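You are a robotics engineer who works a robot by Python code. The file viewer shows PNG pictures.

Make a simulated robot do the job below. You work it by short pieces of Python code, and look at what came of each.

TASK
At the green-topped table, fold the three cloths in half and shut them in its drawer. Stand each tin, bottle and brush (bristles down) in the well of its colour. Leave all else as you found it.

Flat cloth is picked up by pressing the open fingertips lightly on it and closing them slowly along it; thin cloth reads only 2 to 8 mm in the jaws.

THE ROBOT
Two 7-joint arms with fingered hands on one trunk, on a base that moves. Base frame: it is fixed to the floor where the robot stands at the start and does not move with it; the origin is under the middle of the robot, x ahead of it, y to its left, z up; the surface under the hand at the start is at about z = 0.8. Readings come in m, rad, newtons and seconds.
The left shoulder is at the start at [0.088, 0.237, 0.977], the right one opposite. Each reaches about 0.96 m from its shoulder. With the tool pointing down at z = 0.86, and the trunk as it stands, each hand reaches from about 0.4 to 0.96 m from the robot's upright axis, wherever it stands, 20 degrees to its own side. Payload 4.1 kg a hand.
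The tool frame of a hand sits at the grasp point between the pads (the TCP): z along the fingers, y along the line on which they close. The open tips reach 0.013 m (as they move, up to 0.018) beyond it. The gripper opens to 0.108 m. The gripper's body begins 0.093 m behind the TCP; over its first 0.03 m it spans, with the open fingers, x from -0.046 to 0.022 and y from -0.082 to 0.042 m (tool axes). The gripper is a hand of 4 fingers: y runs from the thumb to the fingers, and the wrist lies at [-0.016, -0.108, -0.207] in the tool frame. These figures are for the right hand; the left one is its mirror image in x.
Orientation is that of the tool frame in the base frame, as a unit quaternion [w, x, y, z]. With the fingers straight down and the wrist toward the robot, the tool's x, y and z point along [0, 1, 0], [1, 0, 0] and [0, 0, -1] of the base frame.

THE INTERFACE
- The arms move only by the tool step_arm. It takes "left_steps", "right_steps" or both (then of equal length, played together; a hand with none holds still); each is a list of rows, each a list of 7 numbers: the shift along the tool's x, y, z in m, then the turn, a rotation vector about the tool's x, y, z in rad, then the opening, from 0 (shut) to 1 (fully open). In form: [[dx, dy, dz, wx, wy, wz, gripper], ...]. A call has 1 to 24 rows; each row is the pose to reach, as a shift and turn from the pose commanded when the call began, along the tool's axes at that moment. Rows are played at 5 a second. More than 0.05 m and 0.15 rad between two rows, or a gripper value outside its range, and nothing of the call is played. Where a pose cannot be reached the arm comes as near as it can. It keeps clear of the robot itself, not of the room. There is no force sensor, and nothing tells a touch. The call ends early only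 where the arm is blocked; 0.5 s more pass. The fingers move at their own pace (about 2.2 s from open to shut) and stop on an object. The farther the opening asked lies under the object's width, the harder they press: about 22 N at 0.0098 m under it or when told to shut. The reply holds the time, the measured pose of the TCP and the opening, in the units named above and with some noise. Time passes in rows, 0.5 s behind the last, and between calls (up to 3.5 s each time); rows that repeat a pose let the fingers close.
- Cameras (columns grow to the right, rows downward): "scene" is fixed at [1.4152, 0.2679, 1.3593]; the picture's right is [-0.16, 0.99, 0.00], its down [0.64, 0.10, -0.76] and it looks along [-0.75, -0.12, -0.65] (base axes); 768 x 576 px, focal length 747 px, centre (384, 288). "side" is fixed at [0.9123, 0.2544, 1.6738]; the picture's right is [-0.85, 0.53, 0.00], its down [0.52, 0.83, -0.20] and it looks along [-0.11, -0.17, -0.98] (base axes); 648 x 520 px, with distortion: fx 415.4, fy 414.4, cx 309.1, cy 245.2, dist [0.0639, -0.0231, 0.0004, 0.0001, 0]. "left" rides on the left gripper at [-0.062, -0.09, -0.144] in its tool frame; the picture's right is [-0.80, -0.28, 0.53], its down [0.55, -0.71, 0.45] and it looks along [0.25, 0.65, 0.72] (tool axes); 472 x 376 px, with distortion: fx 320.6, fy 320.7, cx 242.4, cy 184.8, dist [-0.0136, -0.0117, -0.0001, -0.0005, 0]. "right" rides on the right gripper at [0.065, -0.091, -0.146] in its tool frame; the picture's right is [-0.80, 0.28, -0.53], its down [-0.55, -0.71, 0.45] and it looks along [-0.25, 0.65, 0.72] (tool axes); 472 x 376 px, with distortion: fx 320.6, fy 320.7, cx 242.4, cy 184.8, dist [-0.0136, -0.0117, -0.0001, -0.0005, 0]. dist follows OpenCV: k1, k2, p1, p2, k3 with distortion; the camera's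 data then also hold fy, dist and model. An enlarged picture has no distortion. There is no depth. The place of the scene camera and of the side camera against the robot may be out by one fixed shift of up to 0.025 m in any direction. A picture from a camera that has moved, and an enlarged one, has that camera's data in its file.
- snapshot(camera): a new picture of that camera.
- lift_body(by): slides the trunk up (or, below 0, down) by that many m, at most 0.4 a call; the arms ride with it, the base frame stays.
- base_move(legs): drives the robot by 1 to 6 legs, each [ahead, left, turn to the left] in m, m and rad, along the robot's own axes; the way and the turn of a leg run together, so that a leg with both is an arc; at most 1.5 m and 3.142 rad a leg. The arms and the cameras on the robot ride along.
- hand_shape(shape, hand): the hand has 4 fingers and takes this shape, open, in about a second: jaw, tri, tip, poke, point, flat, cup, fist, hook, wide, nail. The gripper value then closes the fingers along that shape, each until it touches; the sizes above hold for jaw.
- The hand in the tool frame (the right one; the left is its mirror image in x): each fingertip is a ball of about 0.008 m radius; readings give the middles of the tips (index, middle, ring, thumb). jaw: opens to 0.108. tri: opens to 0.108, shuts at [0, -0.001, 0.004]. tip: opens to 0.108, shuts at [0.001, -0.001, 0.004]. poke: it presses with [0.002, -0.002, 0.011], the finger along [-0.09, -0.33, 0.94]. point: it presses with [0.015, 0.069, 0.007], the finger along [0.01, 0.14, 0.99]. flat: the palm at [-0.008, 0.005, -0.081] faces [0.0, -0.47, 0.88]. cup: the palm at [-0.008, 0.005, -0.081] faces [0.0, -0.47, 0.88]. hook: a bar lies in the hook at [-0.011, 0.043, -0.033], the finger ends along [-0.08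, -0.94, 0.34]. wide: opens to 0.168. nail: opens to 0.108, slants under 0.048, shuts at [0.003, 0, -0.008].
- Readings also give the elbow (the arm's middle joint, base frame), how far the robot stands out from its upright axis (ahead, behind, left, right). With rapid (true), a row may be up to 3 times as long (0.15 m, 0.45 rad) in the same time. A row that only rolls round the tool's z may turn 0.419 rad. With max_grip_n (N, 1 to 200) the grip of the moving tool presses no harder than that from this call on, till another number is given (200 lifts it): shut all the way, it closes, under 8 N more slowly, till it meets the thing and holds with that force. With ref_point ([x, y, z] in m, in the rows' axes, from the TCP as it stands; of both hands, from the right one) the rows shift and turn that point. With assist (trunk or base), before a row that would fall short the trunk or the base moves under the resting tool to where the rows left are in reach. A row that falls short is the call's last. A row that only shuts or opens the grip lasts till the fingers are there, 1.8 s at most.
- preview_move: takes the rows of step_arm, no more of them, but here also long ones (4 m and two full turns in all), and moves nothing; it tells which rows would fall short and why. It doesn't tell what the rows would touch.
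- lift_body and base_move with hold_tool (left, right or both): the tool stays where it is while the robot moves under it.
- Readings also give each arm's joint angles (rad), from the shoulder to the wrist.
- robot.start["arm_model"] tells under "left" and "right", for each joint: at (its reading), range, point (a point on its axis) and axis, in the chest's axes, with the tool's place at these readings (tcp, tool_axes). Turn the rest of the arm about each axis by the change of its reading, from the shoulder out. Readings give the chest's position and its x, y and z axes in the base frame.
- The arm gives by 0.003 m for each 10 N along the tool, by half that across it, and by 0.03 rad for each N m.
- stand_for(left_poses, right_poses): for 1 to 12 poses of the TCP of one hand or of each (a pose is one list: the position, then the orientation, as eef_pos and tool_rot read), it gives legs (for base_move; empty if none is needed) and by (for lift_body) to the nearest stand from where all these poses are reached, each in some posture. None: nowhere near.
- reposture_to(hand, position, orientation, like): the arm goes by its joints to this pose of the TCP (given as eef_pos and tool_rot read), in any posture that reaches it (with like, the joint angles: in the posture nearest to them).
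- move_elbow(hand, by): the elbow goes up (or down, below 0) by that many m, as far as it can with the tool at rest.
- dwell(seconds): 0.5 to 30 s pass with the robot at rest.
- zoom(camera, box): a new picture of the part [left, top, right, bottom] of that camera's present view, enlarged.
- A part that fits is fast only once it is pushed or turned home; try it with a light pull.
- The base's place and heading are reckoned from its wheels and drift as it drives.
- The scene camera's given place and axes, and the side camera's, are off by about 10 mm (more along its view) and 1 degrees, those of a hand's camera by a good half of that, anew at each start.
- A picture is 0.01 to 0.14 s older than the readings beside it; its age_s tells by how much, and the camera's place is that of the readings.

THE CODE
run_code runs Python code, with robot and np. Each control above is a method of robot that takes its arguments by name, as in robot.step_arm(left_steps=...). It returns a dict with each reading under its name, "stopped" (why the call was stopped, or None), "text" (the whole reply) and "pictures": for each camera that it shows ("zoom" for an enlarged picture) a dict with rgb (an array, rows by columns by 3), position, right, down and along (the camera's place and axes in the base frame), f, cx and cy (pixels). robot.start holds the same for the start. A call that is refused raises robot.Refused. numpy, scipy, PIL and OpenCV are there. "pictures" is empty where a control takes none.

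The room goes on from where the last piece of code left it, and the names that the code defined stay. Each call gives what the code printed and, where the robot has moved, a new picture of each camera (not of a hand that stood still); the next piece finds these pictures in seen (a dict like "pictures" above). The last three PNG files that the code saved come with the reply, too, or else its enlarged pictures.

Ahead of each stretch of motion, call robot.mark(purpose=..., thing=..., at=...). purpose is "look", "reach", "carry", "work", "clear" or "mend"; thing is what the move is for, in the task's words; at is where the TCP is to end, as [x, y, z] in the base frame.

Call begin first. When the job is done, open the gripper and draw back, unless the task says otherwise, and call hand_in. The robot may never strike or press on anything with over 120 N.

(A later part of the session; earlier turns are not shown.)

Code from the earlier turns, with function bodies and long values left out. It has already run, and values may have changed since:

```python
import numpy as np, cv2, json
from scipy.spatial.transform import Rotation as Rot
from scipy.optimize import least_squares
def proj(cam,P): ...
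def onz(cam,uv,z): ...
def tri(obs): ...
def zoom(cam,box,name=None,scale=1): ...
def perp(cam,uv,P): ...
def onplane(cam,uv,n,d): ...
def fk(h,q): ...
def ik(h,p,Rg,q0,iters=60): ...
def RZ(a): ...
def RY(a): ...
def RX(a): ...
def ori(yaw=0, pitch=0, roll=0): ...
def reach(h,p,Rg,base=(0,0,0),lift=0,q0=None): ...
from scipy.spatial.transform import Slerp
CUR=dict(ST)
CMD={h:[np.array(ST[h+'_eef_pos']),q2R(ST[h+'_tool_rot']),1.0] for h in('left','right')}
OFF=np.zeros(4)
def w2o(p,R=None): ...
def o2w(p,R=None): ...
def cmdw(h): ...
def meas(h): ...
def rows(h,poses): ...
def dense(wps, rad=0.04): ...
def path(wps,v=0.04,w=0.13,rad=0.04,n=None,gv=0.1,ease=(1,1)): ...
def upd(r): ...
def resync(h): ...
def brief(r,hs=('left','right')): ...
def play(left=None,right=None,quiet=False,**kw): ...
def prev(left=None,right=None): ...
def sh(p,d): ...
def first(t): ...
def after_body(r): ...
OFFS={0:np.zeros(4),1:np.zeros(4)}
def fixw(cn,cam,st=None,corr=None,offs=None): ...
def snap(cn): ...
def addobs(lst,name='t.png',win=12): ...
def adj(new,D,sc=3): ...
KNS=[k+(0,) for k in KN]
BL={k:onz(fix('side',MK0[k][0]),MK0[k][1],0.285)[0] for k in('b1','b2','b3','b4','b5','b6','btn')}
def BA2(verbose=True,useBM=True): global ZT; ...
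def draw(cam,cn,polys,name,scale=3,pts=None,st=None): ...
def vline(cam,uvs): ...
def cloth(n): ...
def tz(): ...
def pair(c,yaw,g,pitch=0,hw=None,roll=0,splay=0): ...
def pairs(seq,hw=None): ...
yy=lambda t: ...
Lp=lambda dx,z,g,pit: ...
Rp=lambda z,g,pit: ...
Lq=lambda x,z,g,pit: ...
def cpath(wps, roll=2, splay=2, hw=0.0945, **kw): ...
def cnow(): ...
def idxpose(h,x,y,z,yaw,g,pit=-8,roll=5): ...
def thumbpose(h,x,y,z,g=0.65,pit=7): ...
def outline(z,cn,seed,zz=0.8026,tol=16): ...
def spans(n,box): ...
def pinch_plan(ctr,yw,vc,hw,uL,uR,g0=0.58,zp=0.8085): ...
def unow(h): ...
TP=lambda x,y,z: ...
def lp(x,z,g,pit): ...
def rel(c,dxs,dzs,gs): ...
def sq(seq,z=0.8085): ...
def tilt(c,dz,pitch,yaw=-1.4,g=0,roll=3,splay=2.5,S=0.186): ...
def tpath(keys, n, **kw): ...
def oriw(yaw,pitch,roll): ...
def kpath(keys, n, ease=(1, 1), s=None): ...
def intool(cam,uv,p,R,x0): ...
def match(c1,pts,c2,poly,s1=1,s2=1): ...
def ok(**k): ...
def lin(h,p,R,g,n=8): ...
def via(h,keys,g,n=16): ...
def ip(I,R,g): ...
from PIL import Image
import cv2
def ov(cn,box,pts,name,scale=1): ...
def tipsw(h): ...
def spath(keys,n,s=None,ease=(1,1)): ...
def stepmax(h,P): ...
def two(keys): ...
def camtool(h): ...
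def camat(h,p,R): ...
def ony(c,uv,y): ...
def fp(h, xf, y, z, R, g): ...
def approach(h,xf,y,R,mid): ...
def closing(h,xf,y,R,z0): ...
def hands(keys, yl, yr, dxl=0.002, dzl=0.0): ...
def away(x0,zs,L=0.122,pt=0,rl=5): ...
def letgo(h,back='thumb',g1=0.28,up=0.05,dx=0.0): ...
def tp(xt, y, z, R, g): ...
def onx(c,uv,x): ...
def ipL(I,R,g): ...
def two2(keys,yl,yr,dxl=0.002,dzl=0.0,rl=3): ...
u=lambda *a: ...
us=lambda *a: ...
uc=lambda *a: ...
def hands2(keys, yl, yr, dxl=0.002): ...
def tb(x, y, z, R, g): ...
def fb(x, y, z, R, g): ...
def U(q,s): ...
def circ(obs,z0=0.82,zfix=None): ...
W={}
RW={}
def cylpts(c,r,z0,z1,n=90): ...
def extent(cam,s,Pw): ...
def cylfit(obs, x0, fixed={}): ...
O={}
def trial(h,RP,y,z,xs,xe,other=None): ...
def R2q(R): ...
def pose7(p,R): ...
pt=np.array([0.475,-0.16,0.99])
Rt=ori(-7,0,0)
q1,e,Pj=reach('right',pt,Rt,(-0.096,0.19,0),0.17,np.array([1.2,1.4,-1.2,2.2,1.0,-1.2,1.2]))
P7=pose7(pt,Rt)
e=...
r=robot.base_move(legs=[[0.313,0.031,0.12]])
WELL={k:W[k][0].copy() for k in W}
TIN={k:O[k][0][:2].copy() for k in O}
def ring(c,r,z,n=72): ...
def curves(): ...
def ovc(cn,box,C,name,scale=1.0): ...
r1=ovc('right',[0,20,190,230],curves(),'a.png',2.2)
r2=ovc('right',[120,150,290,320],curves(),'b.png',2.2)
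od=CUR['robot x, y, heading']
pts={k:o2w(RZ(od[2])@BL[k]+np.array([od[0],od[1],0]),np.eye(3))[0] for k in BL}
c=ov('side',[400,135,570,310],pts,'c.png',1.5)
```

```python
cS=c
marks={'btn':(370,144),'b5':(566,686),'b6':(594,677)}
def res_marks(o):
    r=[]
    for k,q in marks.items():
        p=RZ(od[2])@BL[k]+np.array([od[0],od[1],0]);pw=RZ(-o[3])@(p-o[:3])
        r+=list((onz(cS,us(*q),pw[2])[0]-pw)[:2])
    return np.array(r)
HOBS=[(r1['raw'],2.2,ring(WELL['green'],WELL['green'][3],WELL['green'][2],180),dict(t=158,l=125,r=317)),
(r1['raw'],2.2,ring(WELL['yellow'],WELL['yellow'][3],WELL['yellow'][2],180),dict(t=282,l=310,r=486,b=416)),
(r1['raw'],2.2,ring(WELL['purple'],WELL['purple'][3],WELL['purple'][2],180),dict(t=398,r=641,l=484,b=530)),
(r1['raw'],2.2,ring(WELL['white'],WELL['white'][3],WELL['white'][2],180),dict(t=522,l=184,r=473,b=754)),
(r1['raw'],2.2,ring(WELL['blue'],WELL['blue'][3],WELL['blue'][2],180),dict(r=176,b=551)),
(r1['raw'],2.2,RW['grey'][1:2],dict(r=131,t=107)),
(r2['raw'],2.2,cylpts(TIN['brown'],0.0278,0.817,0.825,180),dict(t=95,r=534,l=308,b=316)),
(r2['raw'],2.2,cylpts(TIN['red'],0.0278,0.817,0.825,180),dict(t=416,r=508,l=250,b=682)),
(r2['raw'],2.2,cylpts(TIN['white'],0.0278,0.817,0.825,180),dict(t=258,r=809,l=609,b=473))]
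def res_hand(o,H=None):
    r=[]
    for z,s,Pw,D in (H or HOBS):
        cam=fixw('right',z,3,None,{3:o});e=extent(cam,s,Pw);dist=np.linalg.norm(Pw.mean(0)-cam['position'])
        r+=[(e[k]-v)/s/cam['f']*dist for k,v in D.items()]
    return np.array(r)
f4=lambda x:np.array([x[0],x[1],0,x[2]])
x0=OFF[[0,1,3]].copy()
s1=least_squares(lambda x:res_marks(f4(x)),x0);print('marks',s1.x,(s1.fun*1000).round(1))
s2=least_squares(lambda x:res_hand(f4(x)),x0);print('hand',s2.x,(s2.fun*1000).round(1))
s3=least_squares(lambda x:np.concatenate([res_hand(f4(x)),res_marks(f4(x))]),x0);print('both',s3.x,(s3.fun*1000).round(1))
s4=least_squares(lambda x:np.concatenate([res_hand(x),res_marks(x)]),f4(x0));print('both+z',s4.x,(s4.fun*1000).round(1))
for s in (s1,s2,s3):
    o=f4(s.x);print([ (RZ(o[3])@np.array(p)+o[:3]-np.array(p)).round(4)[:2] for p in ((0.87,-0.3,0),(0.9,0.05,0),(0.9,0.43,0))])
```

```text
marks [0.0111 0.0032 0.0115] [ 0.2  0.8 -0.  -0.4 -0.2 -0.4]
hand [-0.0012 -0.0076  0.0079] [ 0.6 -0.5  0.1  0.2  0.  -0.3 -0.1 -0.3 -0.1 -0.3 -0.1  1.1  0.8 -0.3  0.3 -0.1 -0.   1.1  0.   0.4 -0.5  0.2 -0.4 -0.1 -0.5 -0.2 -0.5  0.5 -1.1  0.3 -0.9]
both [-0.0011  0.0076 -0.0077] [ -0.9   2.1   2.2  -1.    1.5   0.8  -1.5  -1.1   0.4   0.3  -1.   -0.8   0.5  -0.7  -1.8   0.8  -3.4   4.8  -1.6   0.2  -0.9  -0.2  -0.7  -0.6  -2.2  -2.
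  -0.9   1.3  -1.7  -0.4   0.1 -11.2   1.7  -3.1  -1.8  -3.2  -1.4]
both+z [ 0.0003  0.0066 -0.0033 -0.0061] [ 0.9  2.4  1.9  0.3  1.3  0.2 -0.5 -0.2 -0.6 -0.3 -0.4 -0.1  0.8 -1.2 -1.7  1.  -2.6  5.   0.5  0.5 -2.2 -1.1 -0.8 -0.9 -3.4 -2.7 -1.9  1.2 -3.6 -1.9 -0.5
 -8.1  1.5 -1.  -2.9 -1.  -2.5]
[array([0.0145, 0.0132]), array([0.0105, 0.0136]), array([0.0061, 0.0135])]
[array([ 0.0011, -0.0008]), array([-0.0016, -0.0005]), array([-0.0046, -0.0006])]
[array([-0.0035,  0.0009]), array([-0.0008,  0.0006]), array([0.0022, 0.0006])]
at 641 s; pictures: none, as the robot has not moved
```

```python
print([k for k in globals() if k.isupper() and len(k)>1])
for e in KNS: print(e[0],np.round(e[2],1),np.round(e[3],4),e[4],e[5])
OFFS[3]=f4(s2.x);OFF[:]=OFFS[3]
T=tipsw('right');print(T)
pts={n:T[i] for i,n in enumerate('imrt')}
h1=ov('side',[215,115,315,200],pts,'a.png',1.5)
h2=ov('scene',[85,90,225,240],pts,'b.png',1.4)
```

```text
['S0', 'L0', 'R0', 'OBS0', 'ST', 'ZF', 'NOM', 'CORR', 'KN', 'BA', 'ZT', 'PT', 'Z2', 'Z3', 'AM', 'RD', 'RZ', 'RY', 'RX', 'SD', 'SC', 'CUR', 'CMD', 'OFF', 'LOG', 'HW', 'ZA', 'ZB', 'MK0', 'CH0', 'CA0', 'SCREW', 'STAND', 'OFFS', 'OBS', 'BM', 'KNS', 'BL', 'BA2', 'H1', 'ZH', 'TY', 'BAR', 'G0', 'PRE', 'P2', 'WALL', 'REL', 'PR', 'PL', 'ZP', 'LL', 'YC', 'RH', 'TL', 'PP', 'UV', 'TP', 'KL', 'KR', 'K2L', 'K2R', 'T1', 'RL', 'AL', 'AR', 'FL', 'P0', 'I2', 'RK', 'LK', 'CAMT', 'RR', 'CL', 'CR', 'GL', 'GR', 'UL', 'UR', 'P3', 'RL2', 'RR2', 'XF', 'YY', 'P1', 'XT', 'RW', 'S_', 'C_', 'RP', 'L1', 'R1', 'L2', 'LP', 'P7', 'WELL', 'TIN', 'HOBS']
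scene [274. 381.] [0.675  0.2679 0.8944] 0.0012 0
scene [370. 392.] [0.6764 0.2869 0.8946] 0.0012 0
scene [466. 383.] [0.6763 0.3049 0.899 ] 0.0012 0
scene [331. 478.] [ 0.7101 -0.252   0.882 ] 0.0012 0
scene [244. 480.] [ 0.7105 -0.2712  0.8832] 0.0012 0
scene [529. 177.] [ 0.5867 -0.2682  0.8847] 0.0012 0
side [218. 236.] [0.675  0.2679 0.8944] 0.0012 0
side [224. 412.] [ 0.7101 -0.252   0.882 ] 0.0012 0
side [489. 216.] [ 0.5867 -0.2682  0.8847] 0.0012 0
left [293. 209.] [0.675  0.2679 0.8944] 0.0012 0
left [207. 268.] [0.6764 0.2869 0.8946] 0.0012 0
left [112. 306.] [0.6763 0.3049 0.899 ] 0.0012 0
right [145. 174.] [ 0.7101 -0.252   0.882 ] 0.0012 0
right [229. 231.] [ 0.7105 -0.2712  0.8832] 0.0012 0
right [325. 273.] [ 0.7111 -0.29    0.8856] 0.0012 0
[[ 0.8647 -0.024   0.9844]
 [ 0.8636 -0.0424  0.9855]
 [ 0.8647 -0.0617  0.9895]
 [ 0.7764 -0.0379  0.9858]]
at 641 s; pictures: a.png, b.png
```

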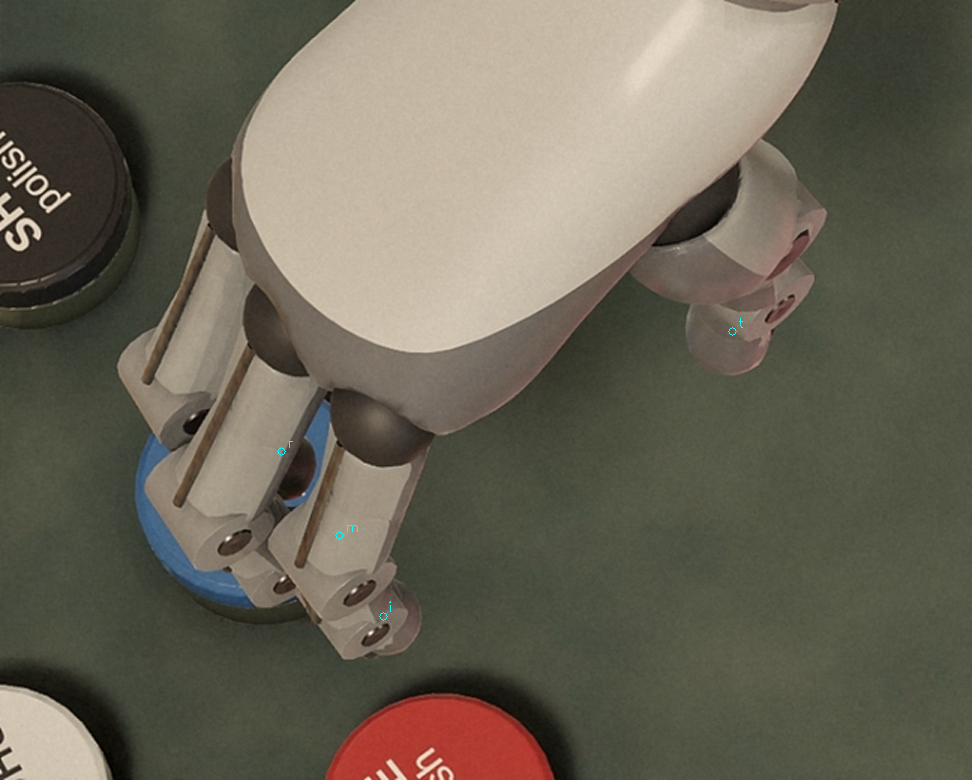

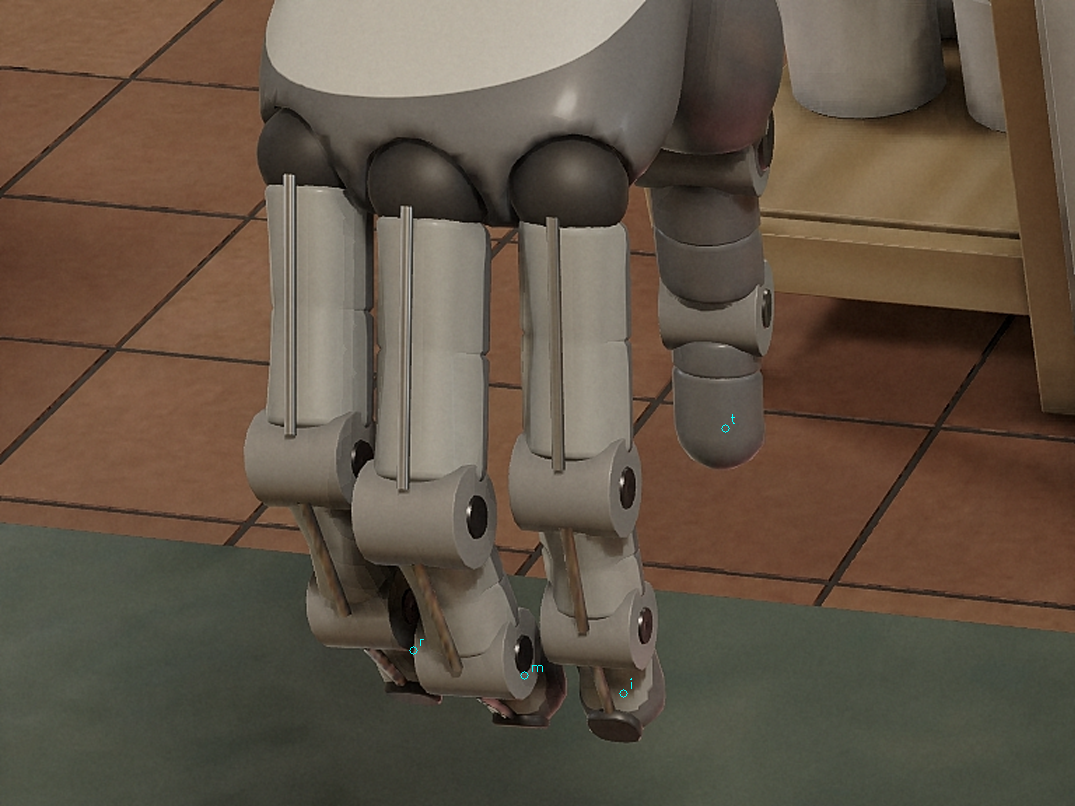

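```python
robot.mark(purpose='reach',thing='red tin',at=[0.866,-0.038,0.825])
r=upd(robot.hand_shape(shape='tri',hand='right'));CMD['right'][2]=1.0
print(CUR['right_fingertips'],CUR['right_width'])
h2=ov('scene',[70,90,240,250],{},'b.png',1.2)
```

```text
[[0.0089, 0.0578, 0.0053], [-0.0093, 0.0611, 0.0049], [-0.027, -0.0074, -0.0556], [-0.0072, -0.0608, 0.0016]] 0.1053
at 642 s; pictures: scene, right, side, b.png
```

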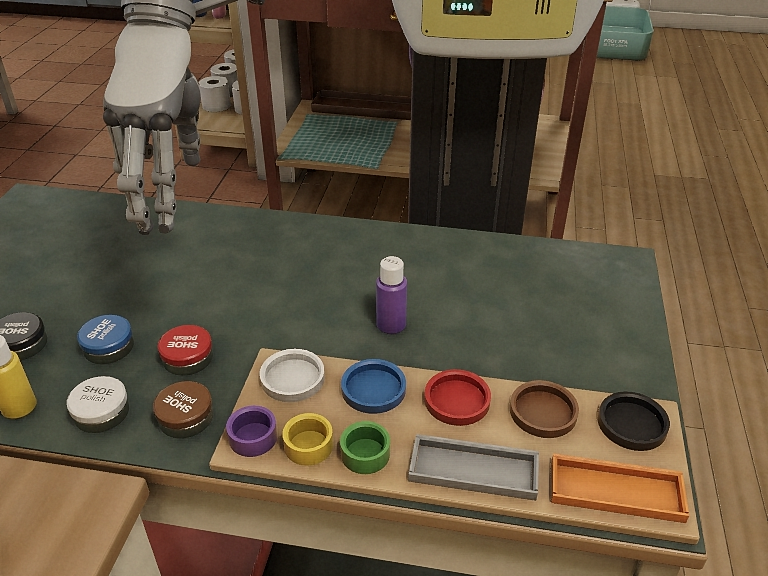

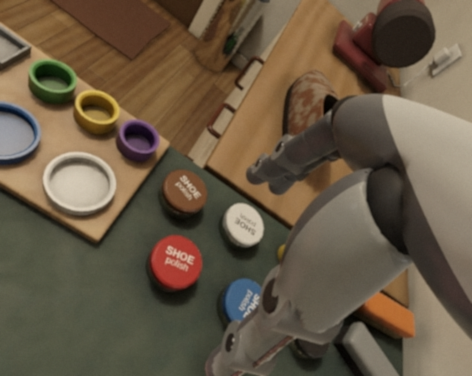

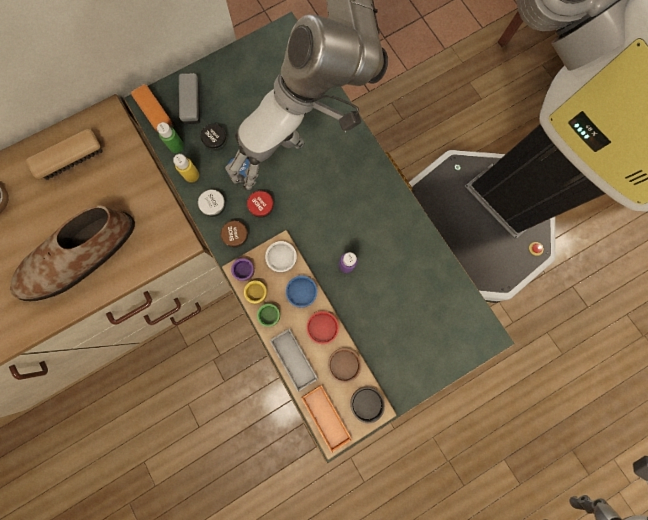

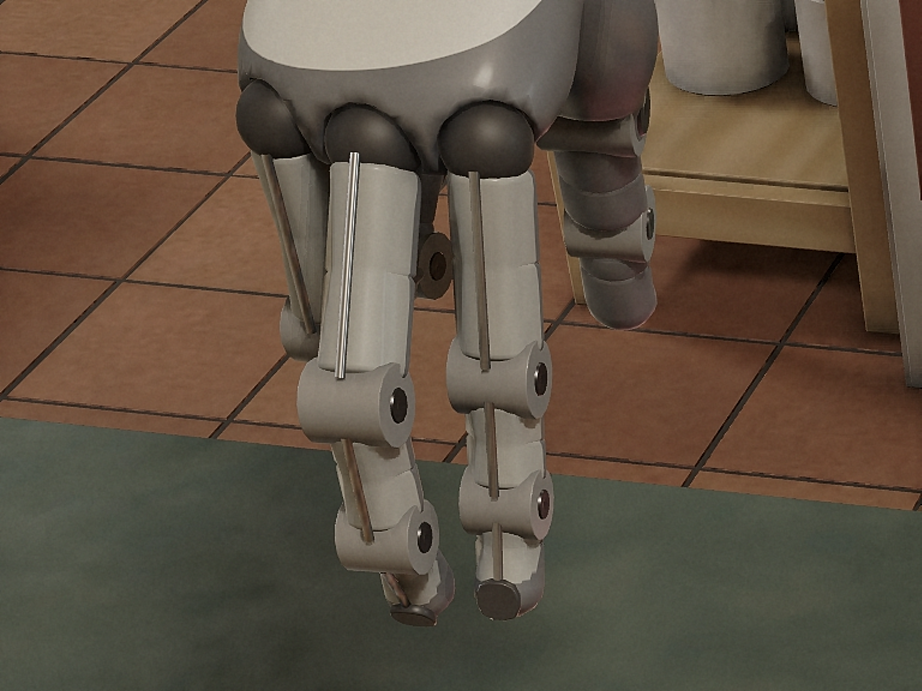

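```python
def arc(keys,v=0.036,nmin=5,ease=(1,1),wts=None):
    K=[cmdw('right')]+[(np.array(p,float),ori(y) if np.isscalar(y) else y,g) for p,y,g in keys]
    d=np.array([max(np.linalg.norm(K[i+1][0]-K[i][0]),0.25*Rot.from_matrix(K[i+1][1]@K[i][1].T).magnitude(),0.004) for i in range(len(K)-1)])
    if wts is not None:d=d*np.array(wts)
    s=np.concatenate([[0],np.cumsum(d)]);n=max(nmin,int(np.ceil(s[-1]/v+0.8*sum(ease))))
    while True:
        P=spath(K,n,s=s,ease=ease);m=stepmax('right',P)
        if m[0]<=0.048 and m[1]<=0.14:return P
        n+=1
print('cab corner',tri([(fixw('scene',snap('scene')),(147,485)),(fixw('side',snap('side')),(212,253))]))
ZG=0.8255
c=TIN['red']
P=arc([((c[0]-0.004,c[1],0.885),-10,0.70),((c[0],c[1],0.85),-10,0.68),((c[0],c[1],ZG),-10,0.68)],wts=[1,1.2,1.8])
print(len(P),ok(right=P))
r=play(right=P,max_grip_n=14)
print(tipsw('right'))
r1=ovc('right',[130,130,370,376],curves(),'a.png',1.8)
h2=ovc('scene',[120,270,260,390],curves(),'b.png',1.2)
```

```text
cab corner (array([ 1.0157, -0.018 ,  0.7783]), [0.008558804109678506, 0.008558804109678379])
8 OK
t 643.7 stopped None base [0.2176, 0.2459, 0.138] chest z 1.1375
  right [ 0.8654 -0.0385  0.8257] err [-0.0008 -0.0007  0.0002] rot err [0.    0.    0.001] w 0.0723 elbow [0.545, -0.298, 1.114] q [0.873, 1.354, -1.262, 2.133, 0.588, -1.143, 1.581]
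[[ 0.9118 -0.0372  0.8218]
 [ 0.9088 -0.0545  0.8214]
 [ 0.8536 -0.0623  0.8861]
 [ 0.8214 -0.0359  0.824 ]]
at 644 s; pictures: scene, right, side, a.png, b.png
```

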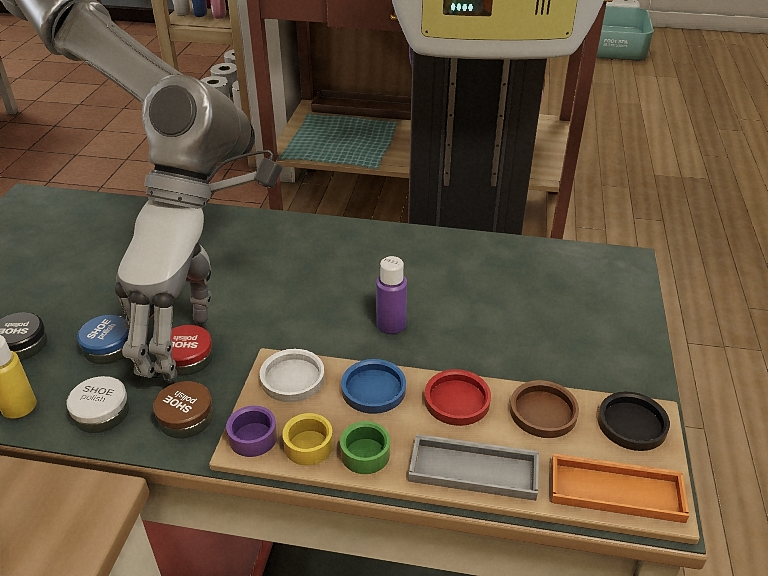

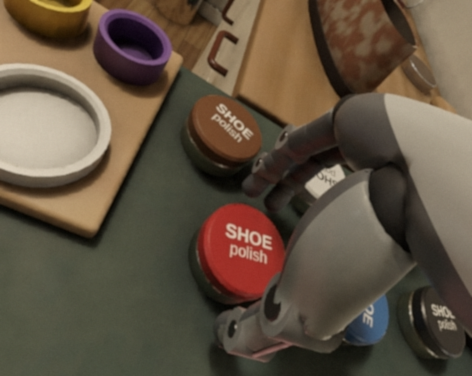

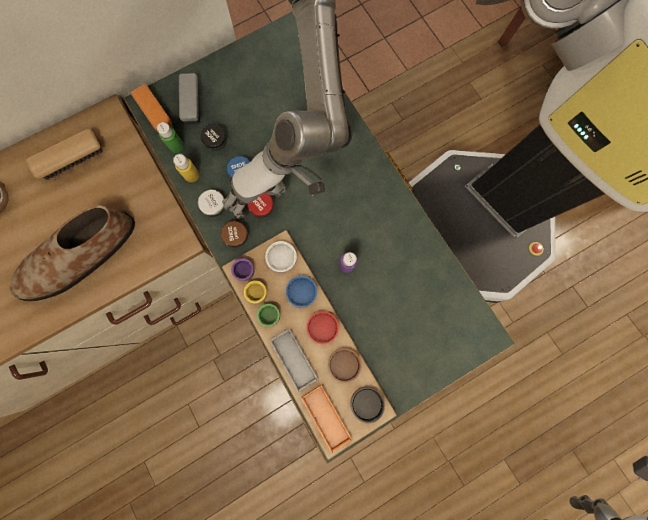

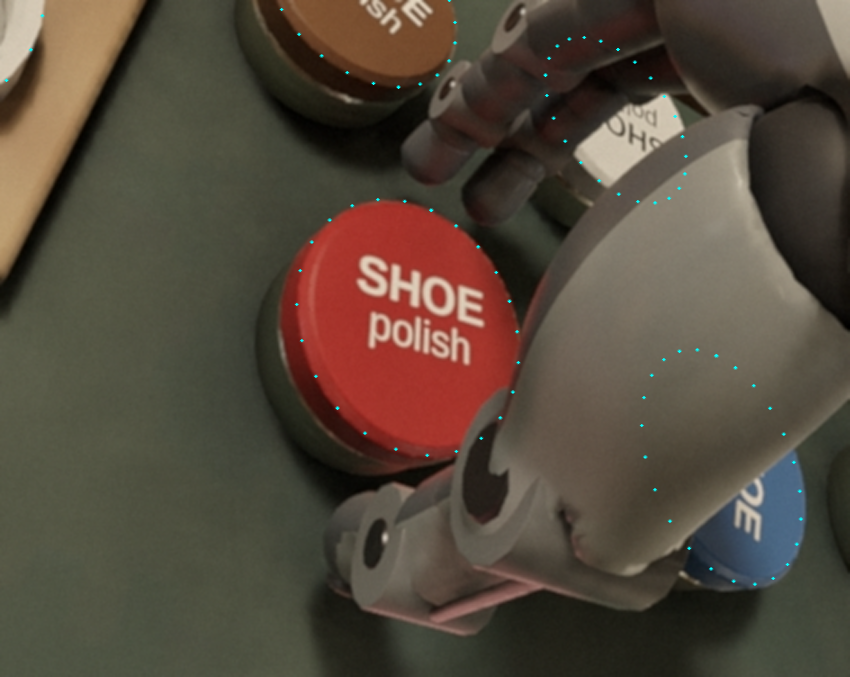

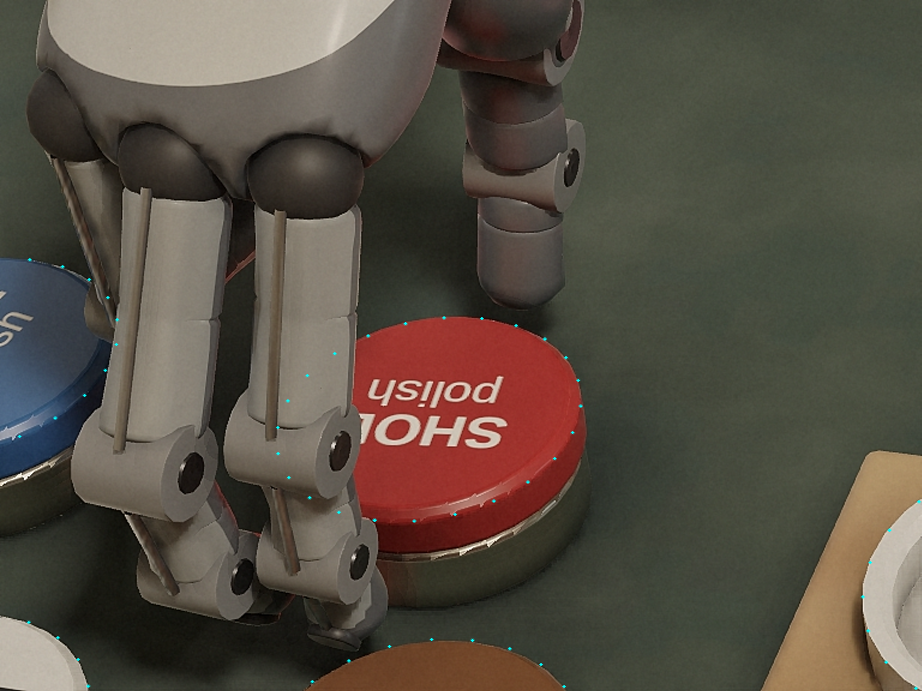

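```python
ZG=0.8245;PT_=1.5
Rg=ori(-10,PT_);p=np.array([c[0]+0.0005,c[1]+0.0005,ZG])
r=play(right=[(p,Rg,0.58),(p,Rg,0.49),(p,Rg,0.40),(p,Rg,0.40)])
print(CUR['right_fingertips'])
r1=ovc('right',[130,130,370,376],curves(),'a.png',1.8)
```

```text
t 645.6 stopped None base [0.2177, 0.2459, 0.138] chest z 1.1375
  right [ 0.8659 -0.0375  0.825 ] err [-0.0009 -0.0003  0.0005] rot err [-0.001 -0.002  0.001] w 0.049 elbow [0.544, -0.299, 1.111] q [0.859, 1.351, -1.262, 2.14, 0.541, -1.147, 1.602]
[[0.0095, 0.0328, 0.0049], [-0.009, 0.0326, 0.0039], [-0.0255, -0.0073, -0.0674], [-0.0034, -0.0318, 0.0027]]
at 646 s; pictures: scene, right, side, a.png
```

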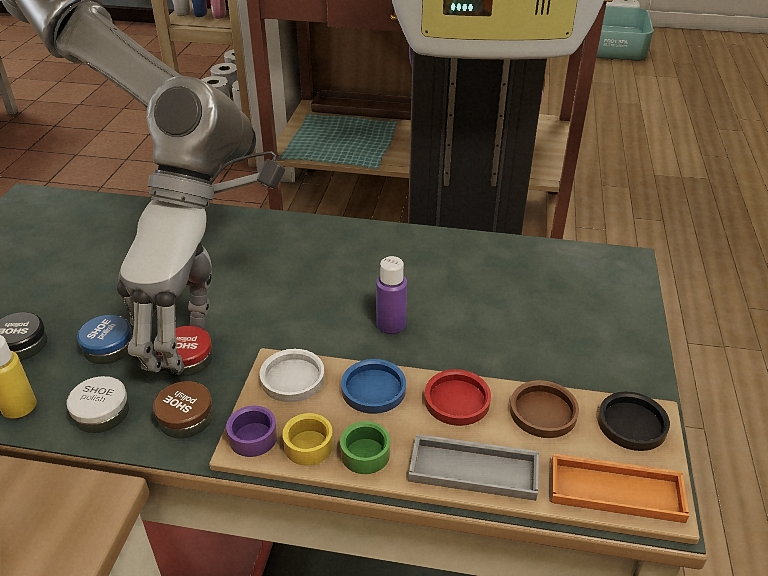

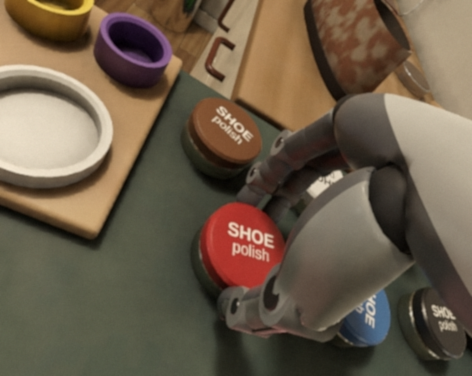

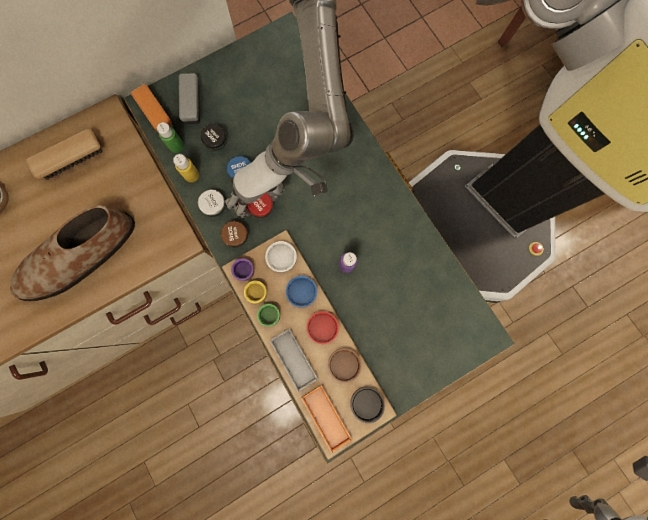

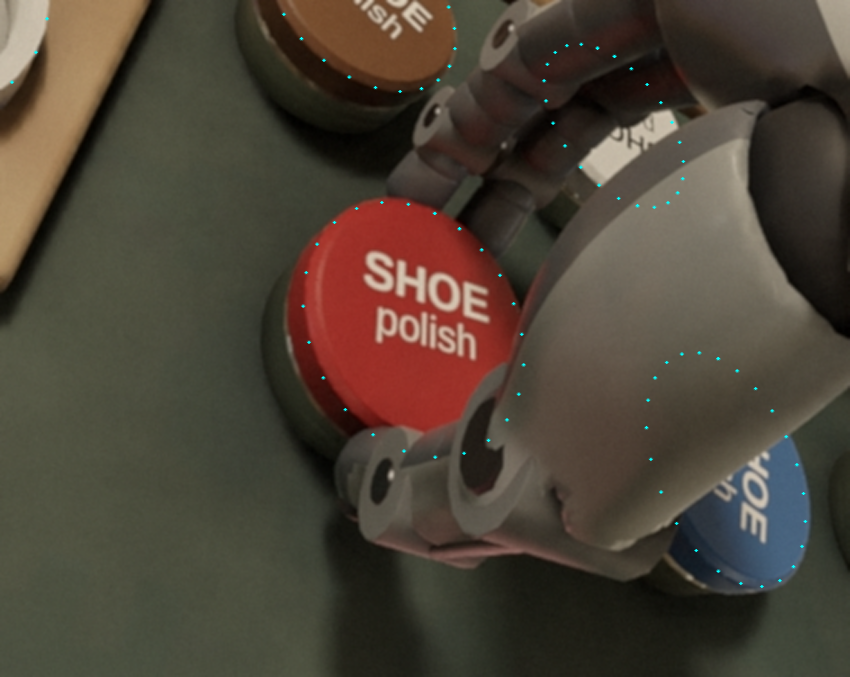

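```python
def carry(w,yw,g,zc=0.878,zh=0.853,off=(0,0.001),pt=1.5,via=None):
    p0,R0,_=cmdw('right');Rw=ori(yw,pt);t=np.array([w[0],w[1],0])-(Rw@np.array([off[0],off[1],0]))*[1,1,0]
    d=t[:2]-p0[:2];u_=d/np.linalg.norm(d)
    sl=Slerp([0,1],Rot.from_matrix([R0,Rw]))
    keys=[((*(p0[:2]+u_*0.002),p0[2]+0.022),R0,g),((*(p0[:2]+u_*0.04),zc-0.006),sl(0.15).as_matrix(),g)]
    keys+=[((*(via if via is not None else (p0[:2]+t[:2])/2),zc+0.004),sl(0.55).as_matrix(),g)]
    keys+=[((*(t[:2]-u_*0.03),zc-0.004),sl(0.95).as_matrix(),g),((*t[:2],zh),Rw,g)]
    return arc(keys,v=0.036,wts=[1.6,1.1,1,1,1.5])
robot.mark(purpose='carry',thing='red tin',at=[0.893,0.258,0.838])
P=carry(WELL['red'],15,0.40);print(len(P),ok(right=P))
r=play(right=P);print(CUR['right_fingertips'])
def heldtin(off=(0,0.001),dz=0.0007):
    p,R=meas('right');c=p+R@np.array([off[0],off[1],0]);return [ring(c,0.0278,c[2]+dz),ring(c,0.0256,c[2]+dz-0.0256)]
r1=ovc('right',[110,110,370,376],curves()+heldtin(),'a.png',1.8)
h2=ovc('scene',[400,330,520,440],curves()+heldtin(),'b.png',1.3)
h1=ovc('side',[280,285,365,365],curves()+heldtin(),'c.png',1.3)
```

```text
12 OK
t 649.2 stopped None base [0.2176, 0.2459, 0.138] chest z 1.1385
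  right [0.8912 0.2578 0.853 ] err [-0.0007 -0.0003  0.    ] rot err [-0.002 -0.001  0.007] w 0.048 elbow [0.682, -0.118, 1.07] q [1.168, 0.787, -1.332, 1.946, 0.635, -1.269, 1.398]
[[0.0096, 0.0316, 0.0046], [-0.0092, 0.0323, 0.0041], [-0.0268, -0.0034, -0.0708], [-0.0027, -0.0333, 0.0028]]
at 649 s; pictures: scene, right, side, a.png, b.png, c.png
```

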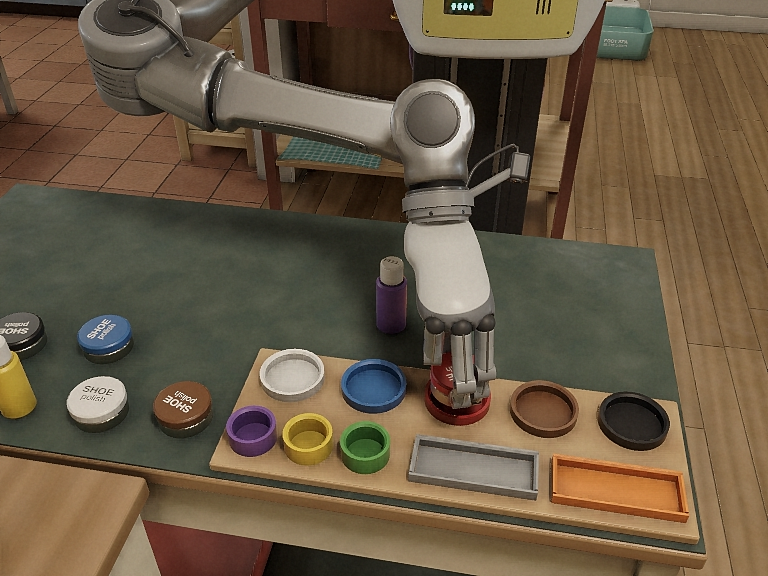

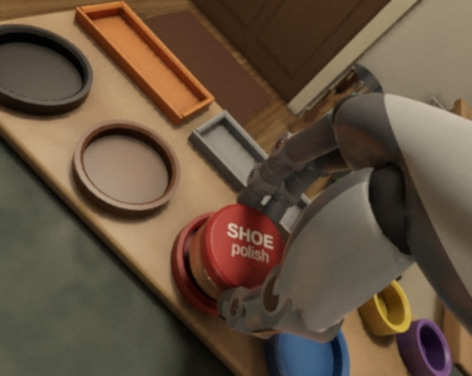

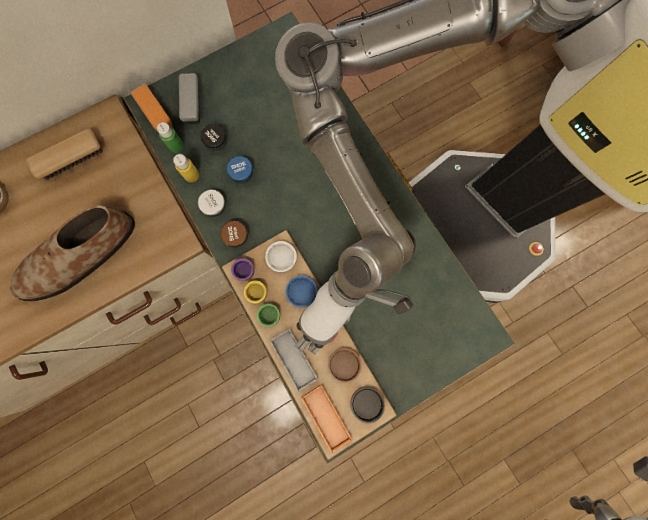

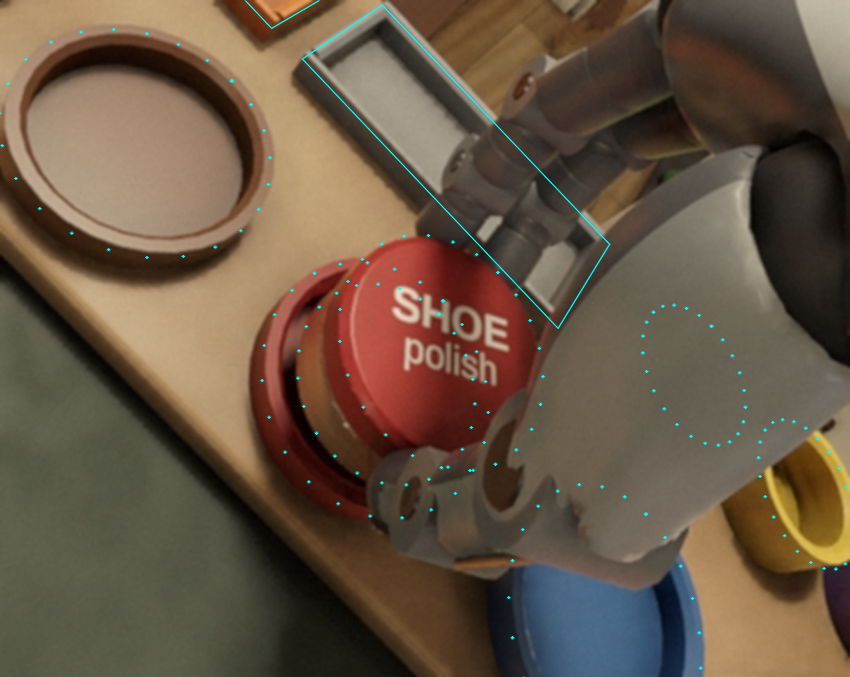

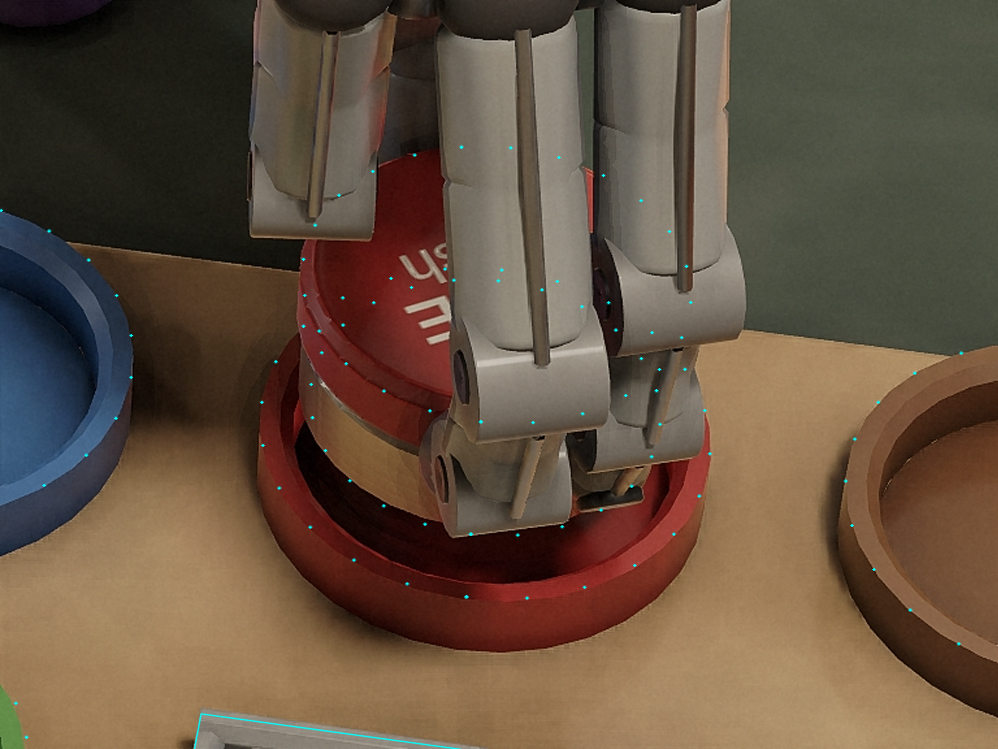

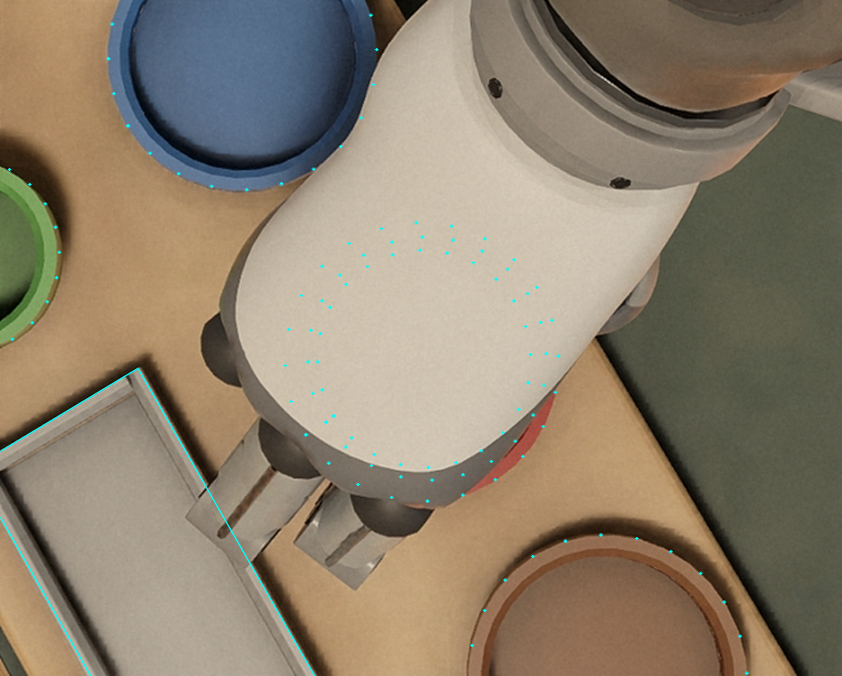

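```python
def lower(z,dxy=(0.001,0.0005),n=4):
    p,R,g=cmdw('right');e=np.array([p[0]+dxy[0],p[1]+dxy[1],z])
    r=play(right=[(np.array([*(p[:2]+(e[:2]-p[:2])*min(1,2*t)),p[2]+(z-p[2])*t]),R,g) for t in ((0.3,0.65,0.9,1) if n==4 else np.linspace(0,1,n+1)[1:])])
    return abs(meas('right')[0][2]-z)<0.0016
def to_pick(c,yw,zg,go=0.68,grel=0.62,zc=0.885,pt=1.5,via=None,za=0.03):
    p0,R0,_=cmdw('right');Rg=ori(yw,pt);t=np.array(c[:2],float);d=t-p0[:2];u_=d/np.linalg.norm(d)
    sl=Slerp([0,1],Rot.from_matrix([R0,Rg]))
    keys=[((*(p0[:2]+u_*0.001),p0[2]+0.022),R0,grel),((*(p0[:2]+u_*0.035),zc-0.004),sl(0.15).as_matrix(),go),((*(via if via is not None else (p0[:2]+t)/2),zc+0.006),sl(0.55).as_matrix(),go),
          ((*(t-u_*0.03),zc-0.006),sl(0.95).as_matrix(),go),((*t,zg+za),Rg,go),((*t,zg),Rg,go)]
    return arc(keys,v=0.038,wts=[1.5,1.1,1,1,1.4,1.7])
def release(g1):
    p,R,g=cmdw('right');return play(right=[(p,R,(g+g1)/2+0.02),(p,R,g1)],quiet=True)
def grip(g1,g0=None):
    p,R,g=cmdw('right');r=play(right=[(p,R,g+(g1-g)*t) for t in (0.35,0.7,1,1)]);print(CUR['right_fingertips']);return r
if lower(0.8376):
    robot.mark(purpose='clear',thing='red tin',at=[0.893,0.258,0.86])
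    release(0.62)
    robot.mark(purpose='reach',thing='blue tin',at=[*TIN['blue'],ZG])
    TIN.pop('red')
    P=to_pick(TIN['blue']+[0.0005,0.0005],-8,ZG);print(len(P),ok(right=P))
    r=play(right=P)
    r1=ovc('right',[130,130,370,376],curves(),'a.png',1.5)
    h2=ovc('scene',[400,340,520,440],curves(),'b.png',1.0)
    h1=ovc('side',[290,295,360,360],curves(),'c.png',1.0)
```

```text
t 650.4 stopped None base [0.2177, 0.2459, 0.138] chest z 1.1385
  right [0.8922 0.2583 0.8382] err [-0.0007 -0.0003  0.0006] rot err [-0.002  0.002  0.007] w 0.0483 elbow [0.68, -0.116, 1.061] q [1.145, 0.773, -1.34, 1.925, 0.609, -1.253, 1.398]
15 OK
t 655.8 stopped None base [0.2176, 0.2459, 0.138] chest z 1.1389
  right [ 0.8637 -0.1311  0.8247] err [-0.0003 -0.0009  0.0002] rot err [0.002 0.003 0.004] w 0.073 elbow [0.491, -0.33, 1.146] q [0.754, 1.527, -1.227, 2.063, 0.585, -0.873, 1.468]
at 656 s; pictures: scene, right, side, a.png, b.png, c.png
```

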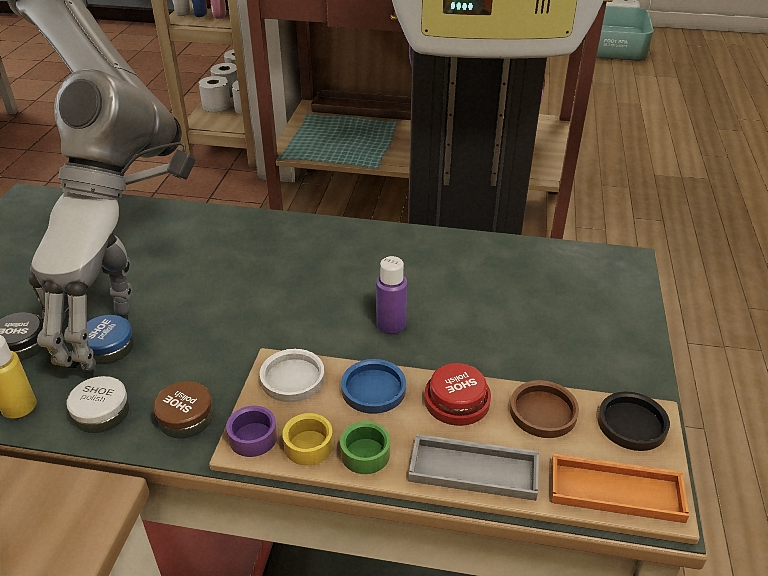

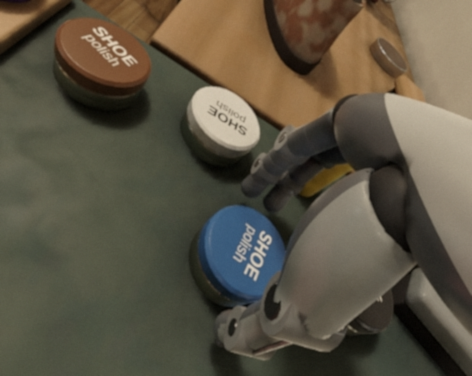

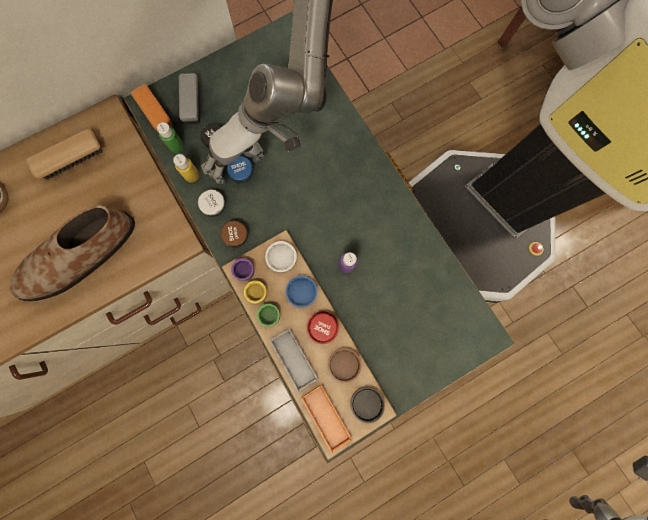

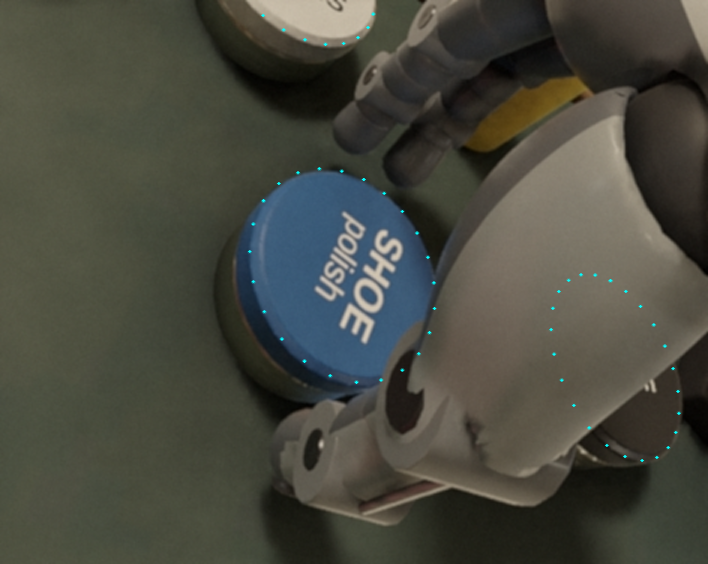

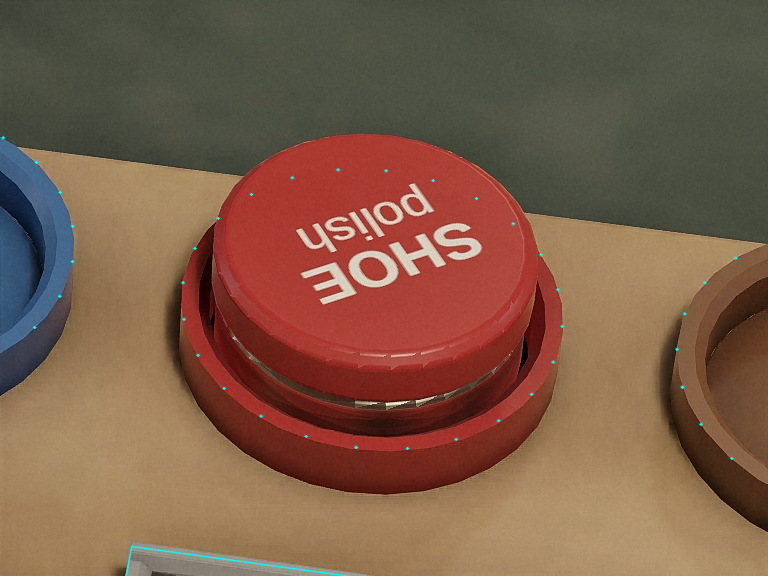

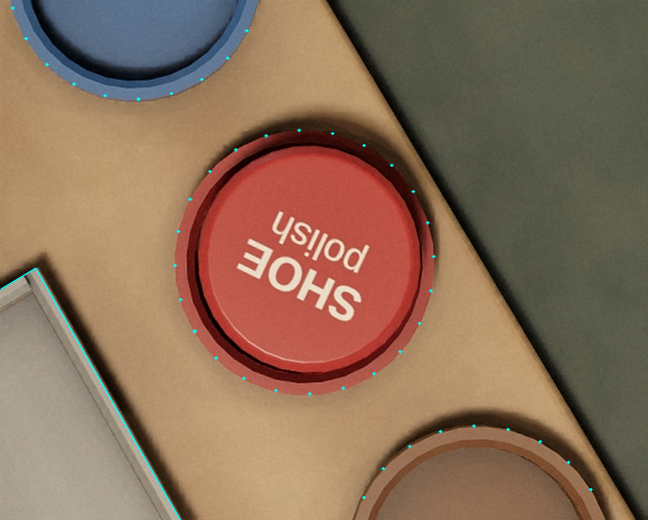

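```python
def carry2(w,yw,g,zs,zc=0.878,dzh=0.018,off=(0,0),pt=1.5,via=None,lift=0.022,bias=(0.001,0.0004)):
    p0,R0,_=cmdw('right');Rw=ori(yw,pt);t=np.array([w[0]+bias[0],w[1]+bias[1],0])-(Rw@np.array([off[0],off[1],0]))*[1,1,0]
    d=t[:2]-p0[:2];u_=d/np.linalg.norm(d)
    sl=Slerp([0,1],Rot.from_matrix([R0,Rw]))
    keys=[((*(p0[:2]+u_*0.002),p0[2]+lift),R0,g),((*(p0[:2]+u_*0.035),zc-0.006),sl(0.15).as_matrix(),g)]
    keys+=[((*(via if via is not None else (p0[:2]+t[:2])/2),zc+0.004),sl(0.55).as_matrix(),g)]
    keys+=[((*(t[:2]-u_*0.025),zc-0.003),sl(0.95).as_matrix(),g),((*t[:2],zs+dzh+0.004),Rw,g)]
    P=arc(keys,v=0.036,wts=[1.6,1.1,1,1,1.8])
    return P+[(np.array([*t[:2],zs+dz]),Rw,g) for dz in (dzh,dzh*0.68,dzh*0.36,dzh*0.1,0)]
ZS=0.8376
def do_tin(k,yw,nxt=None,via=None):
    grip(0.40)
    if not 0.045<CUR['right_width']<0.056: print('bad grip');return False
    robot.mark(purpose='carry',thing=k+' tin',at=[*WELL[k][:2],ZS])
    P=carry2(WELL[k],yw,0.40,ZS,via=via);t=ok(right=P);print(len(P),t)
    if t!='OK':return False
    r=play(right=P);TIN.pop(k)
    if r['stopped'] or abs(meas('right')[0][2]-ZS)>0.0016 or CUR['right_width']<0.045: print('check');return False
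    robot.mark(purpose='clear',thing=k+' tin',at=[*WELL[k][:2],0.86])
    release(0.62);return True
if do_tin('blue',10):
    robot.mark(purpose='reach',thing='brown tin',at=[*TIN['brown'],ZG])
    P=to_pick(TIN['brown']+[0.0005,0.0005],0,ZG,via=(0.91,0.08));print(len(P),ok(right=P))
    r=play(right=P)
r1=ovc('right',[130,130,370,376],curves(),'a.png',1.5)
h2=ovc('scene',[315,330,435,430],curves(),'b.png',1.0)
h1=ovc('side',[268,258,338,323],curves(),'c.png',1.0)
```

```text
t 657.9 stopped None base [0.2177, 0.2459, 0.138] chest z 1.1389
  right [ 0.8637 -0.1303  0.825 ] err [-0.0003 -0.0001  0.0005] rot err [0.002 0.003 0.004] w 0.048 elbow [0.492, -0.3299, 1.146] q [0.754, 1.525, -1.225, 2.065, 0.585, -0.874, 1.468]
[[0.0089, 0.0325, 0.0043], [-0.0091, 0.0315, 0.0043], [-0.0274, -0.0076, -0.0688], [-0.0023, -0.0325, 0.0031]]
18 OK
t 662.0 stopped None base [0.2176, 0.2458, 0.138] chest z 1.1387
  right [0.8914 0.1719 0.8405] err [-0.0003 -0.0011  0.0029] rot err [ 0.004 -0.005 -0.003] w 0.0483 elbow [0.649, -0.182, 1.071] q [1.073, 0.953, -1.312, 2.026, 0.592, -1.234, 1.429]
check
at 662 s; pictures: scene, right, side, a.png, b.png, c.png
```

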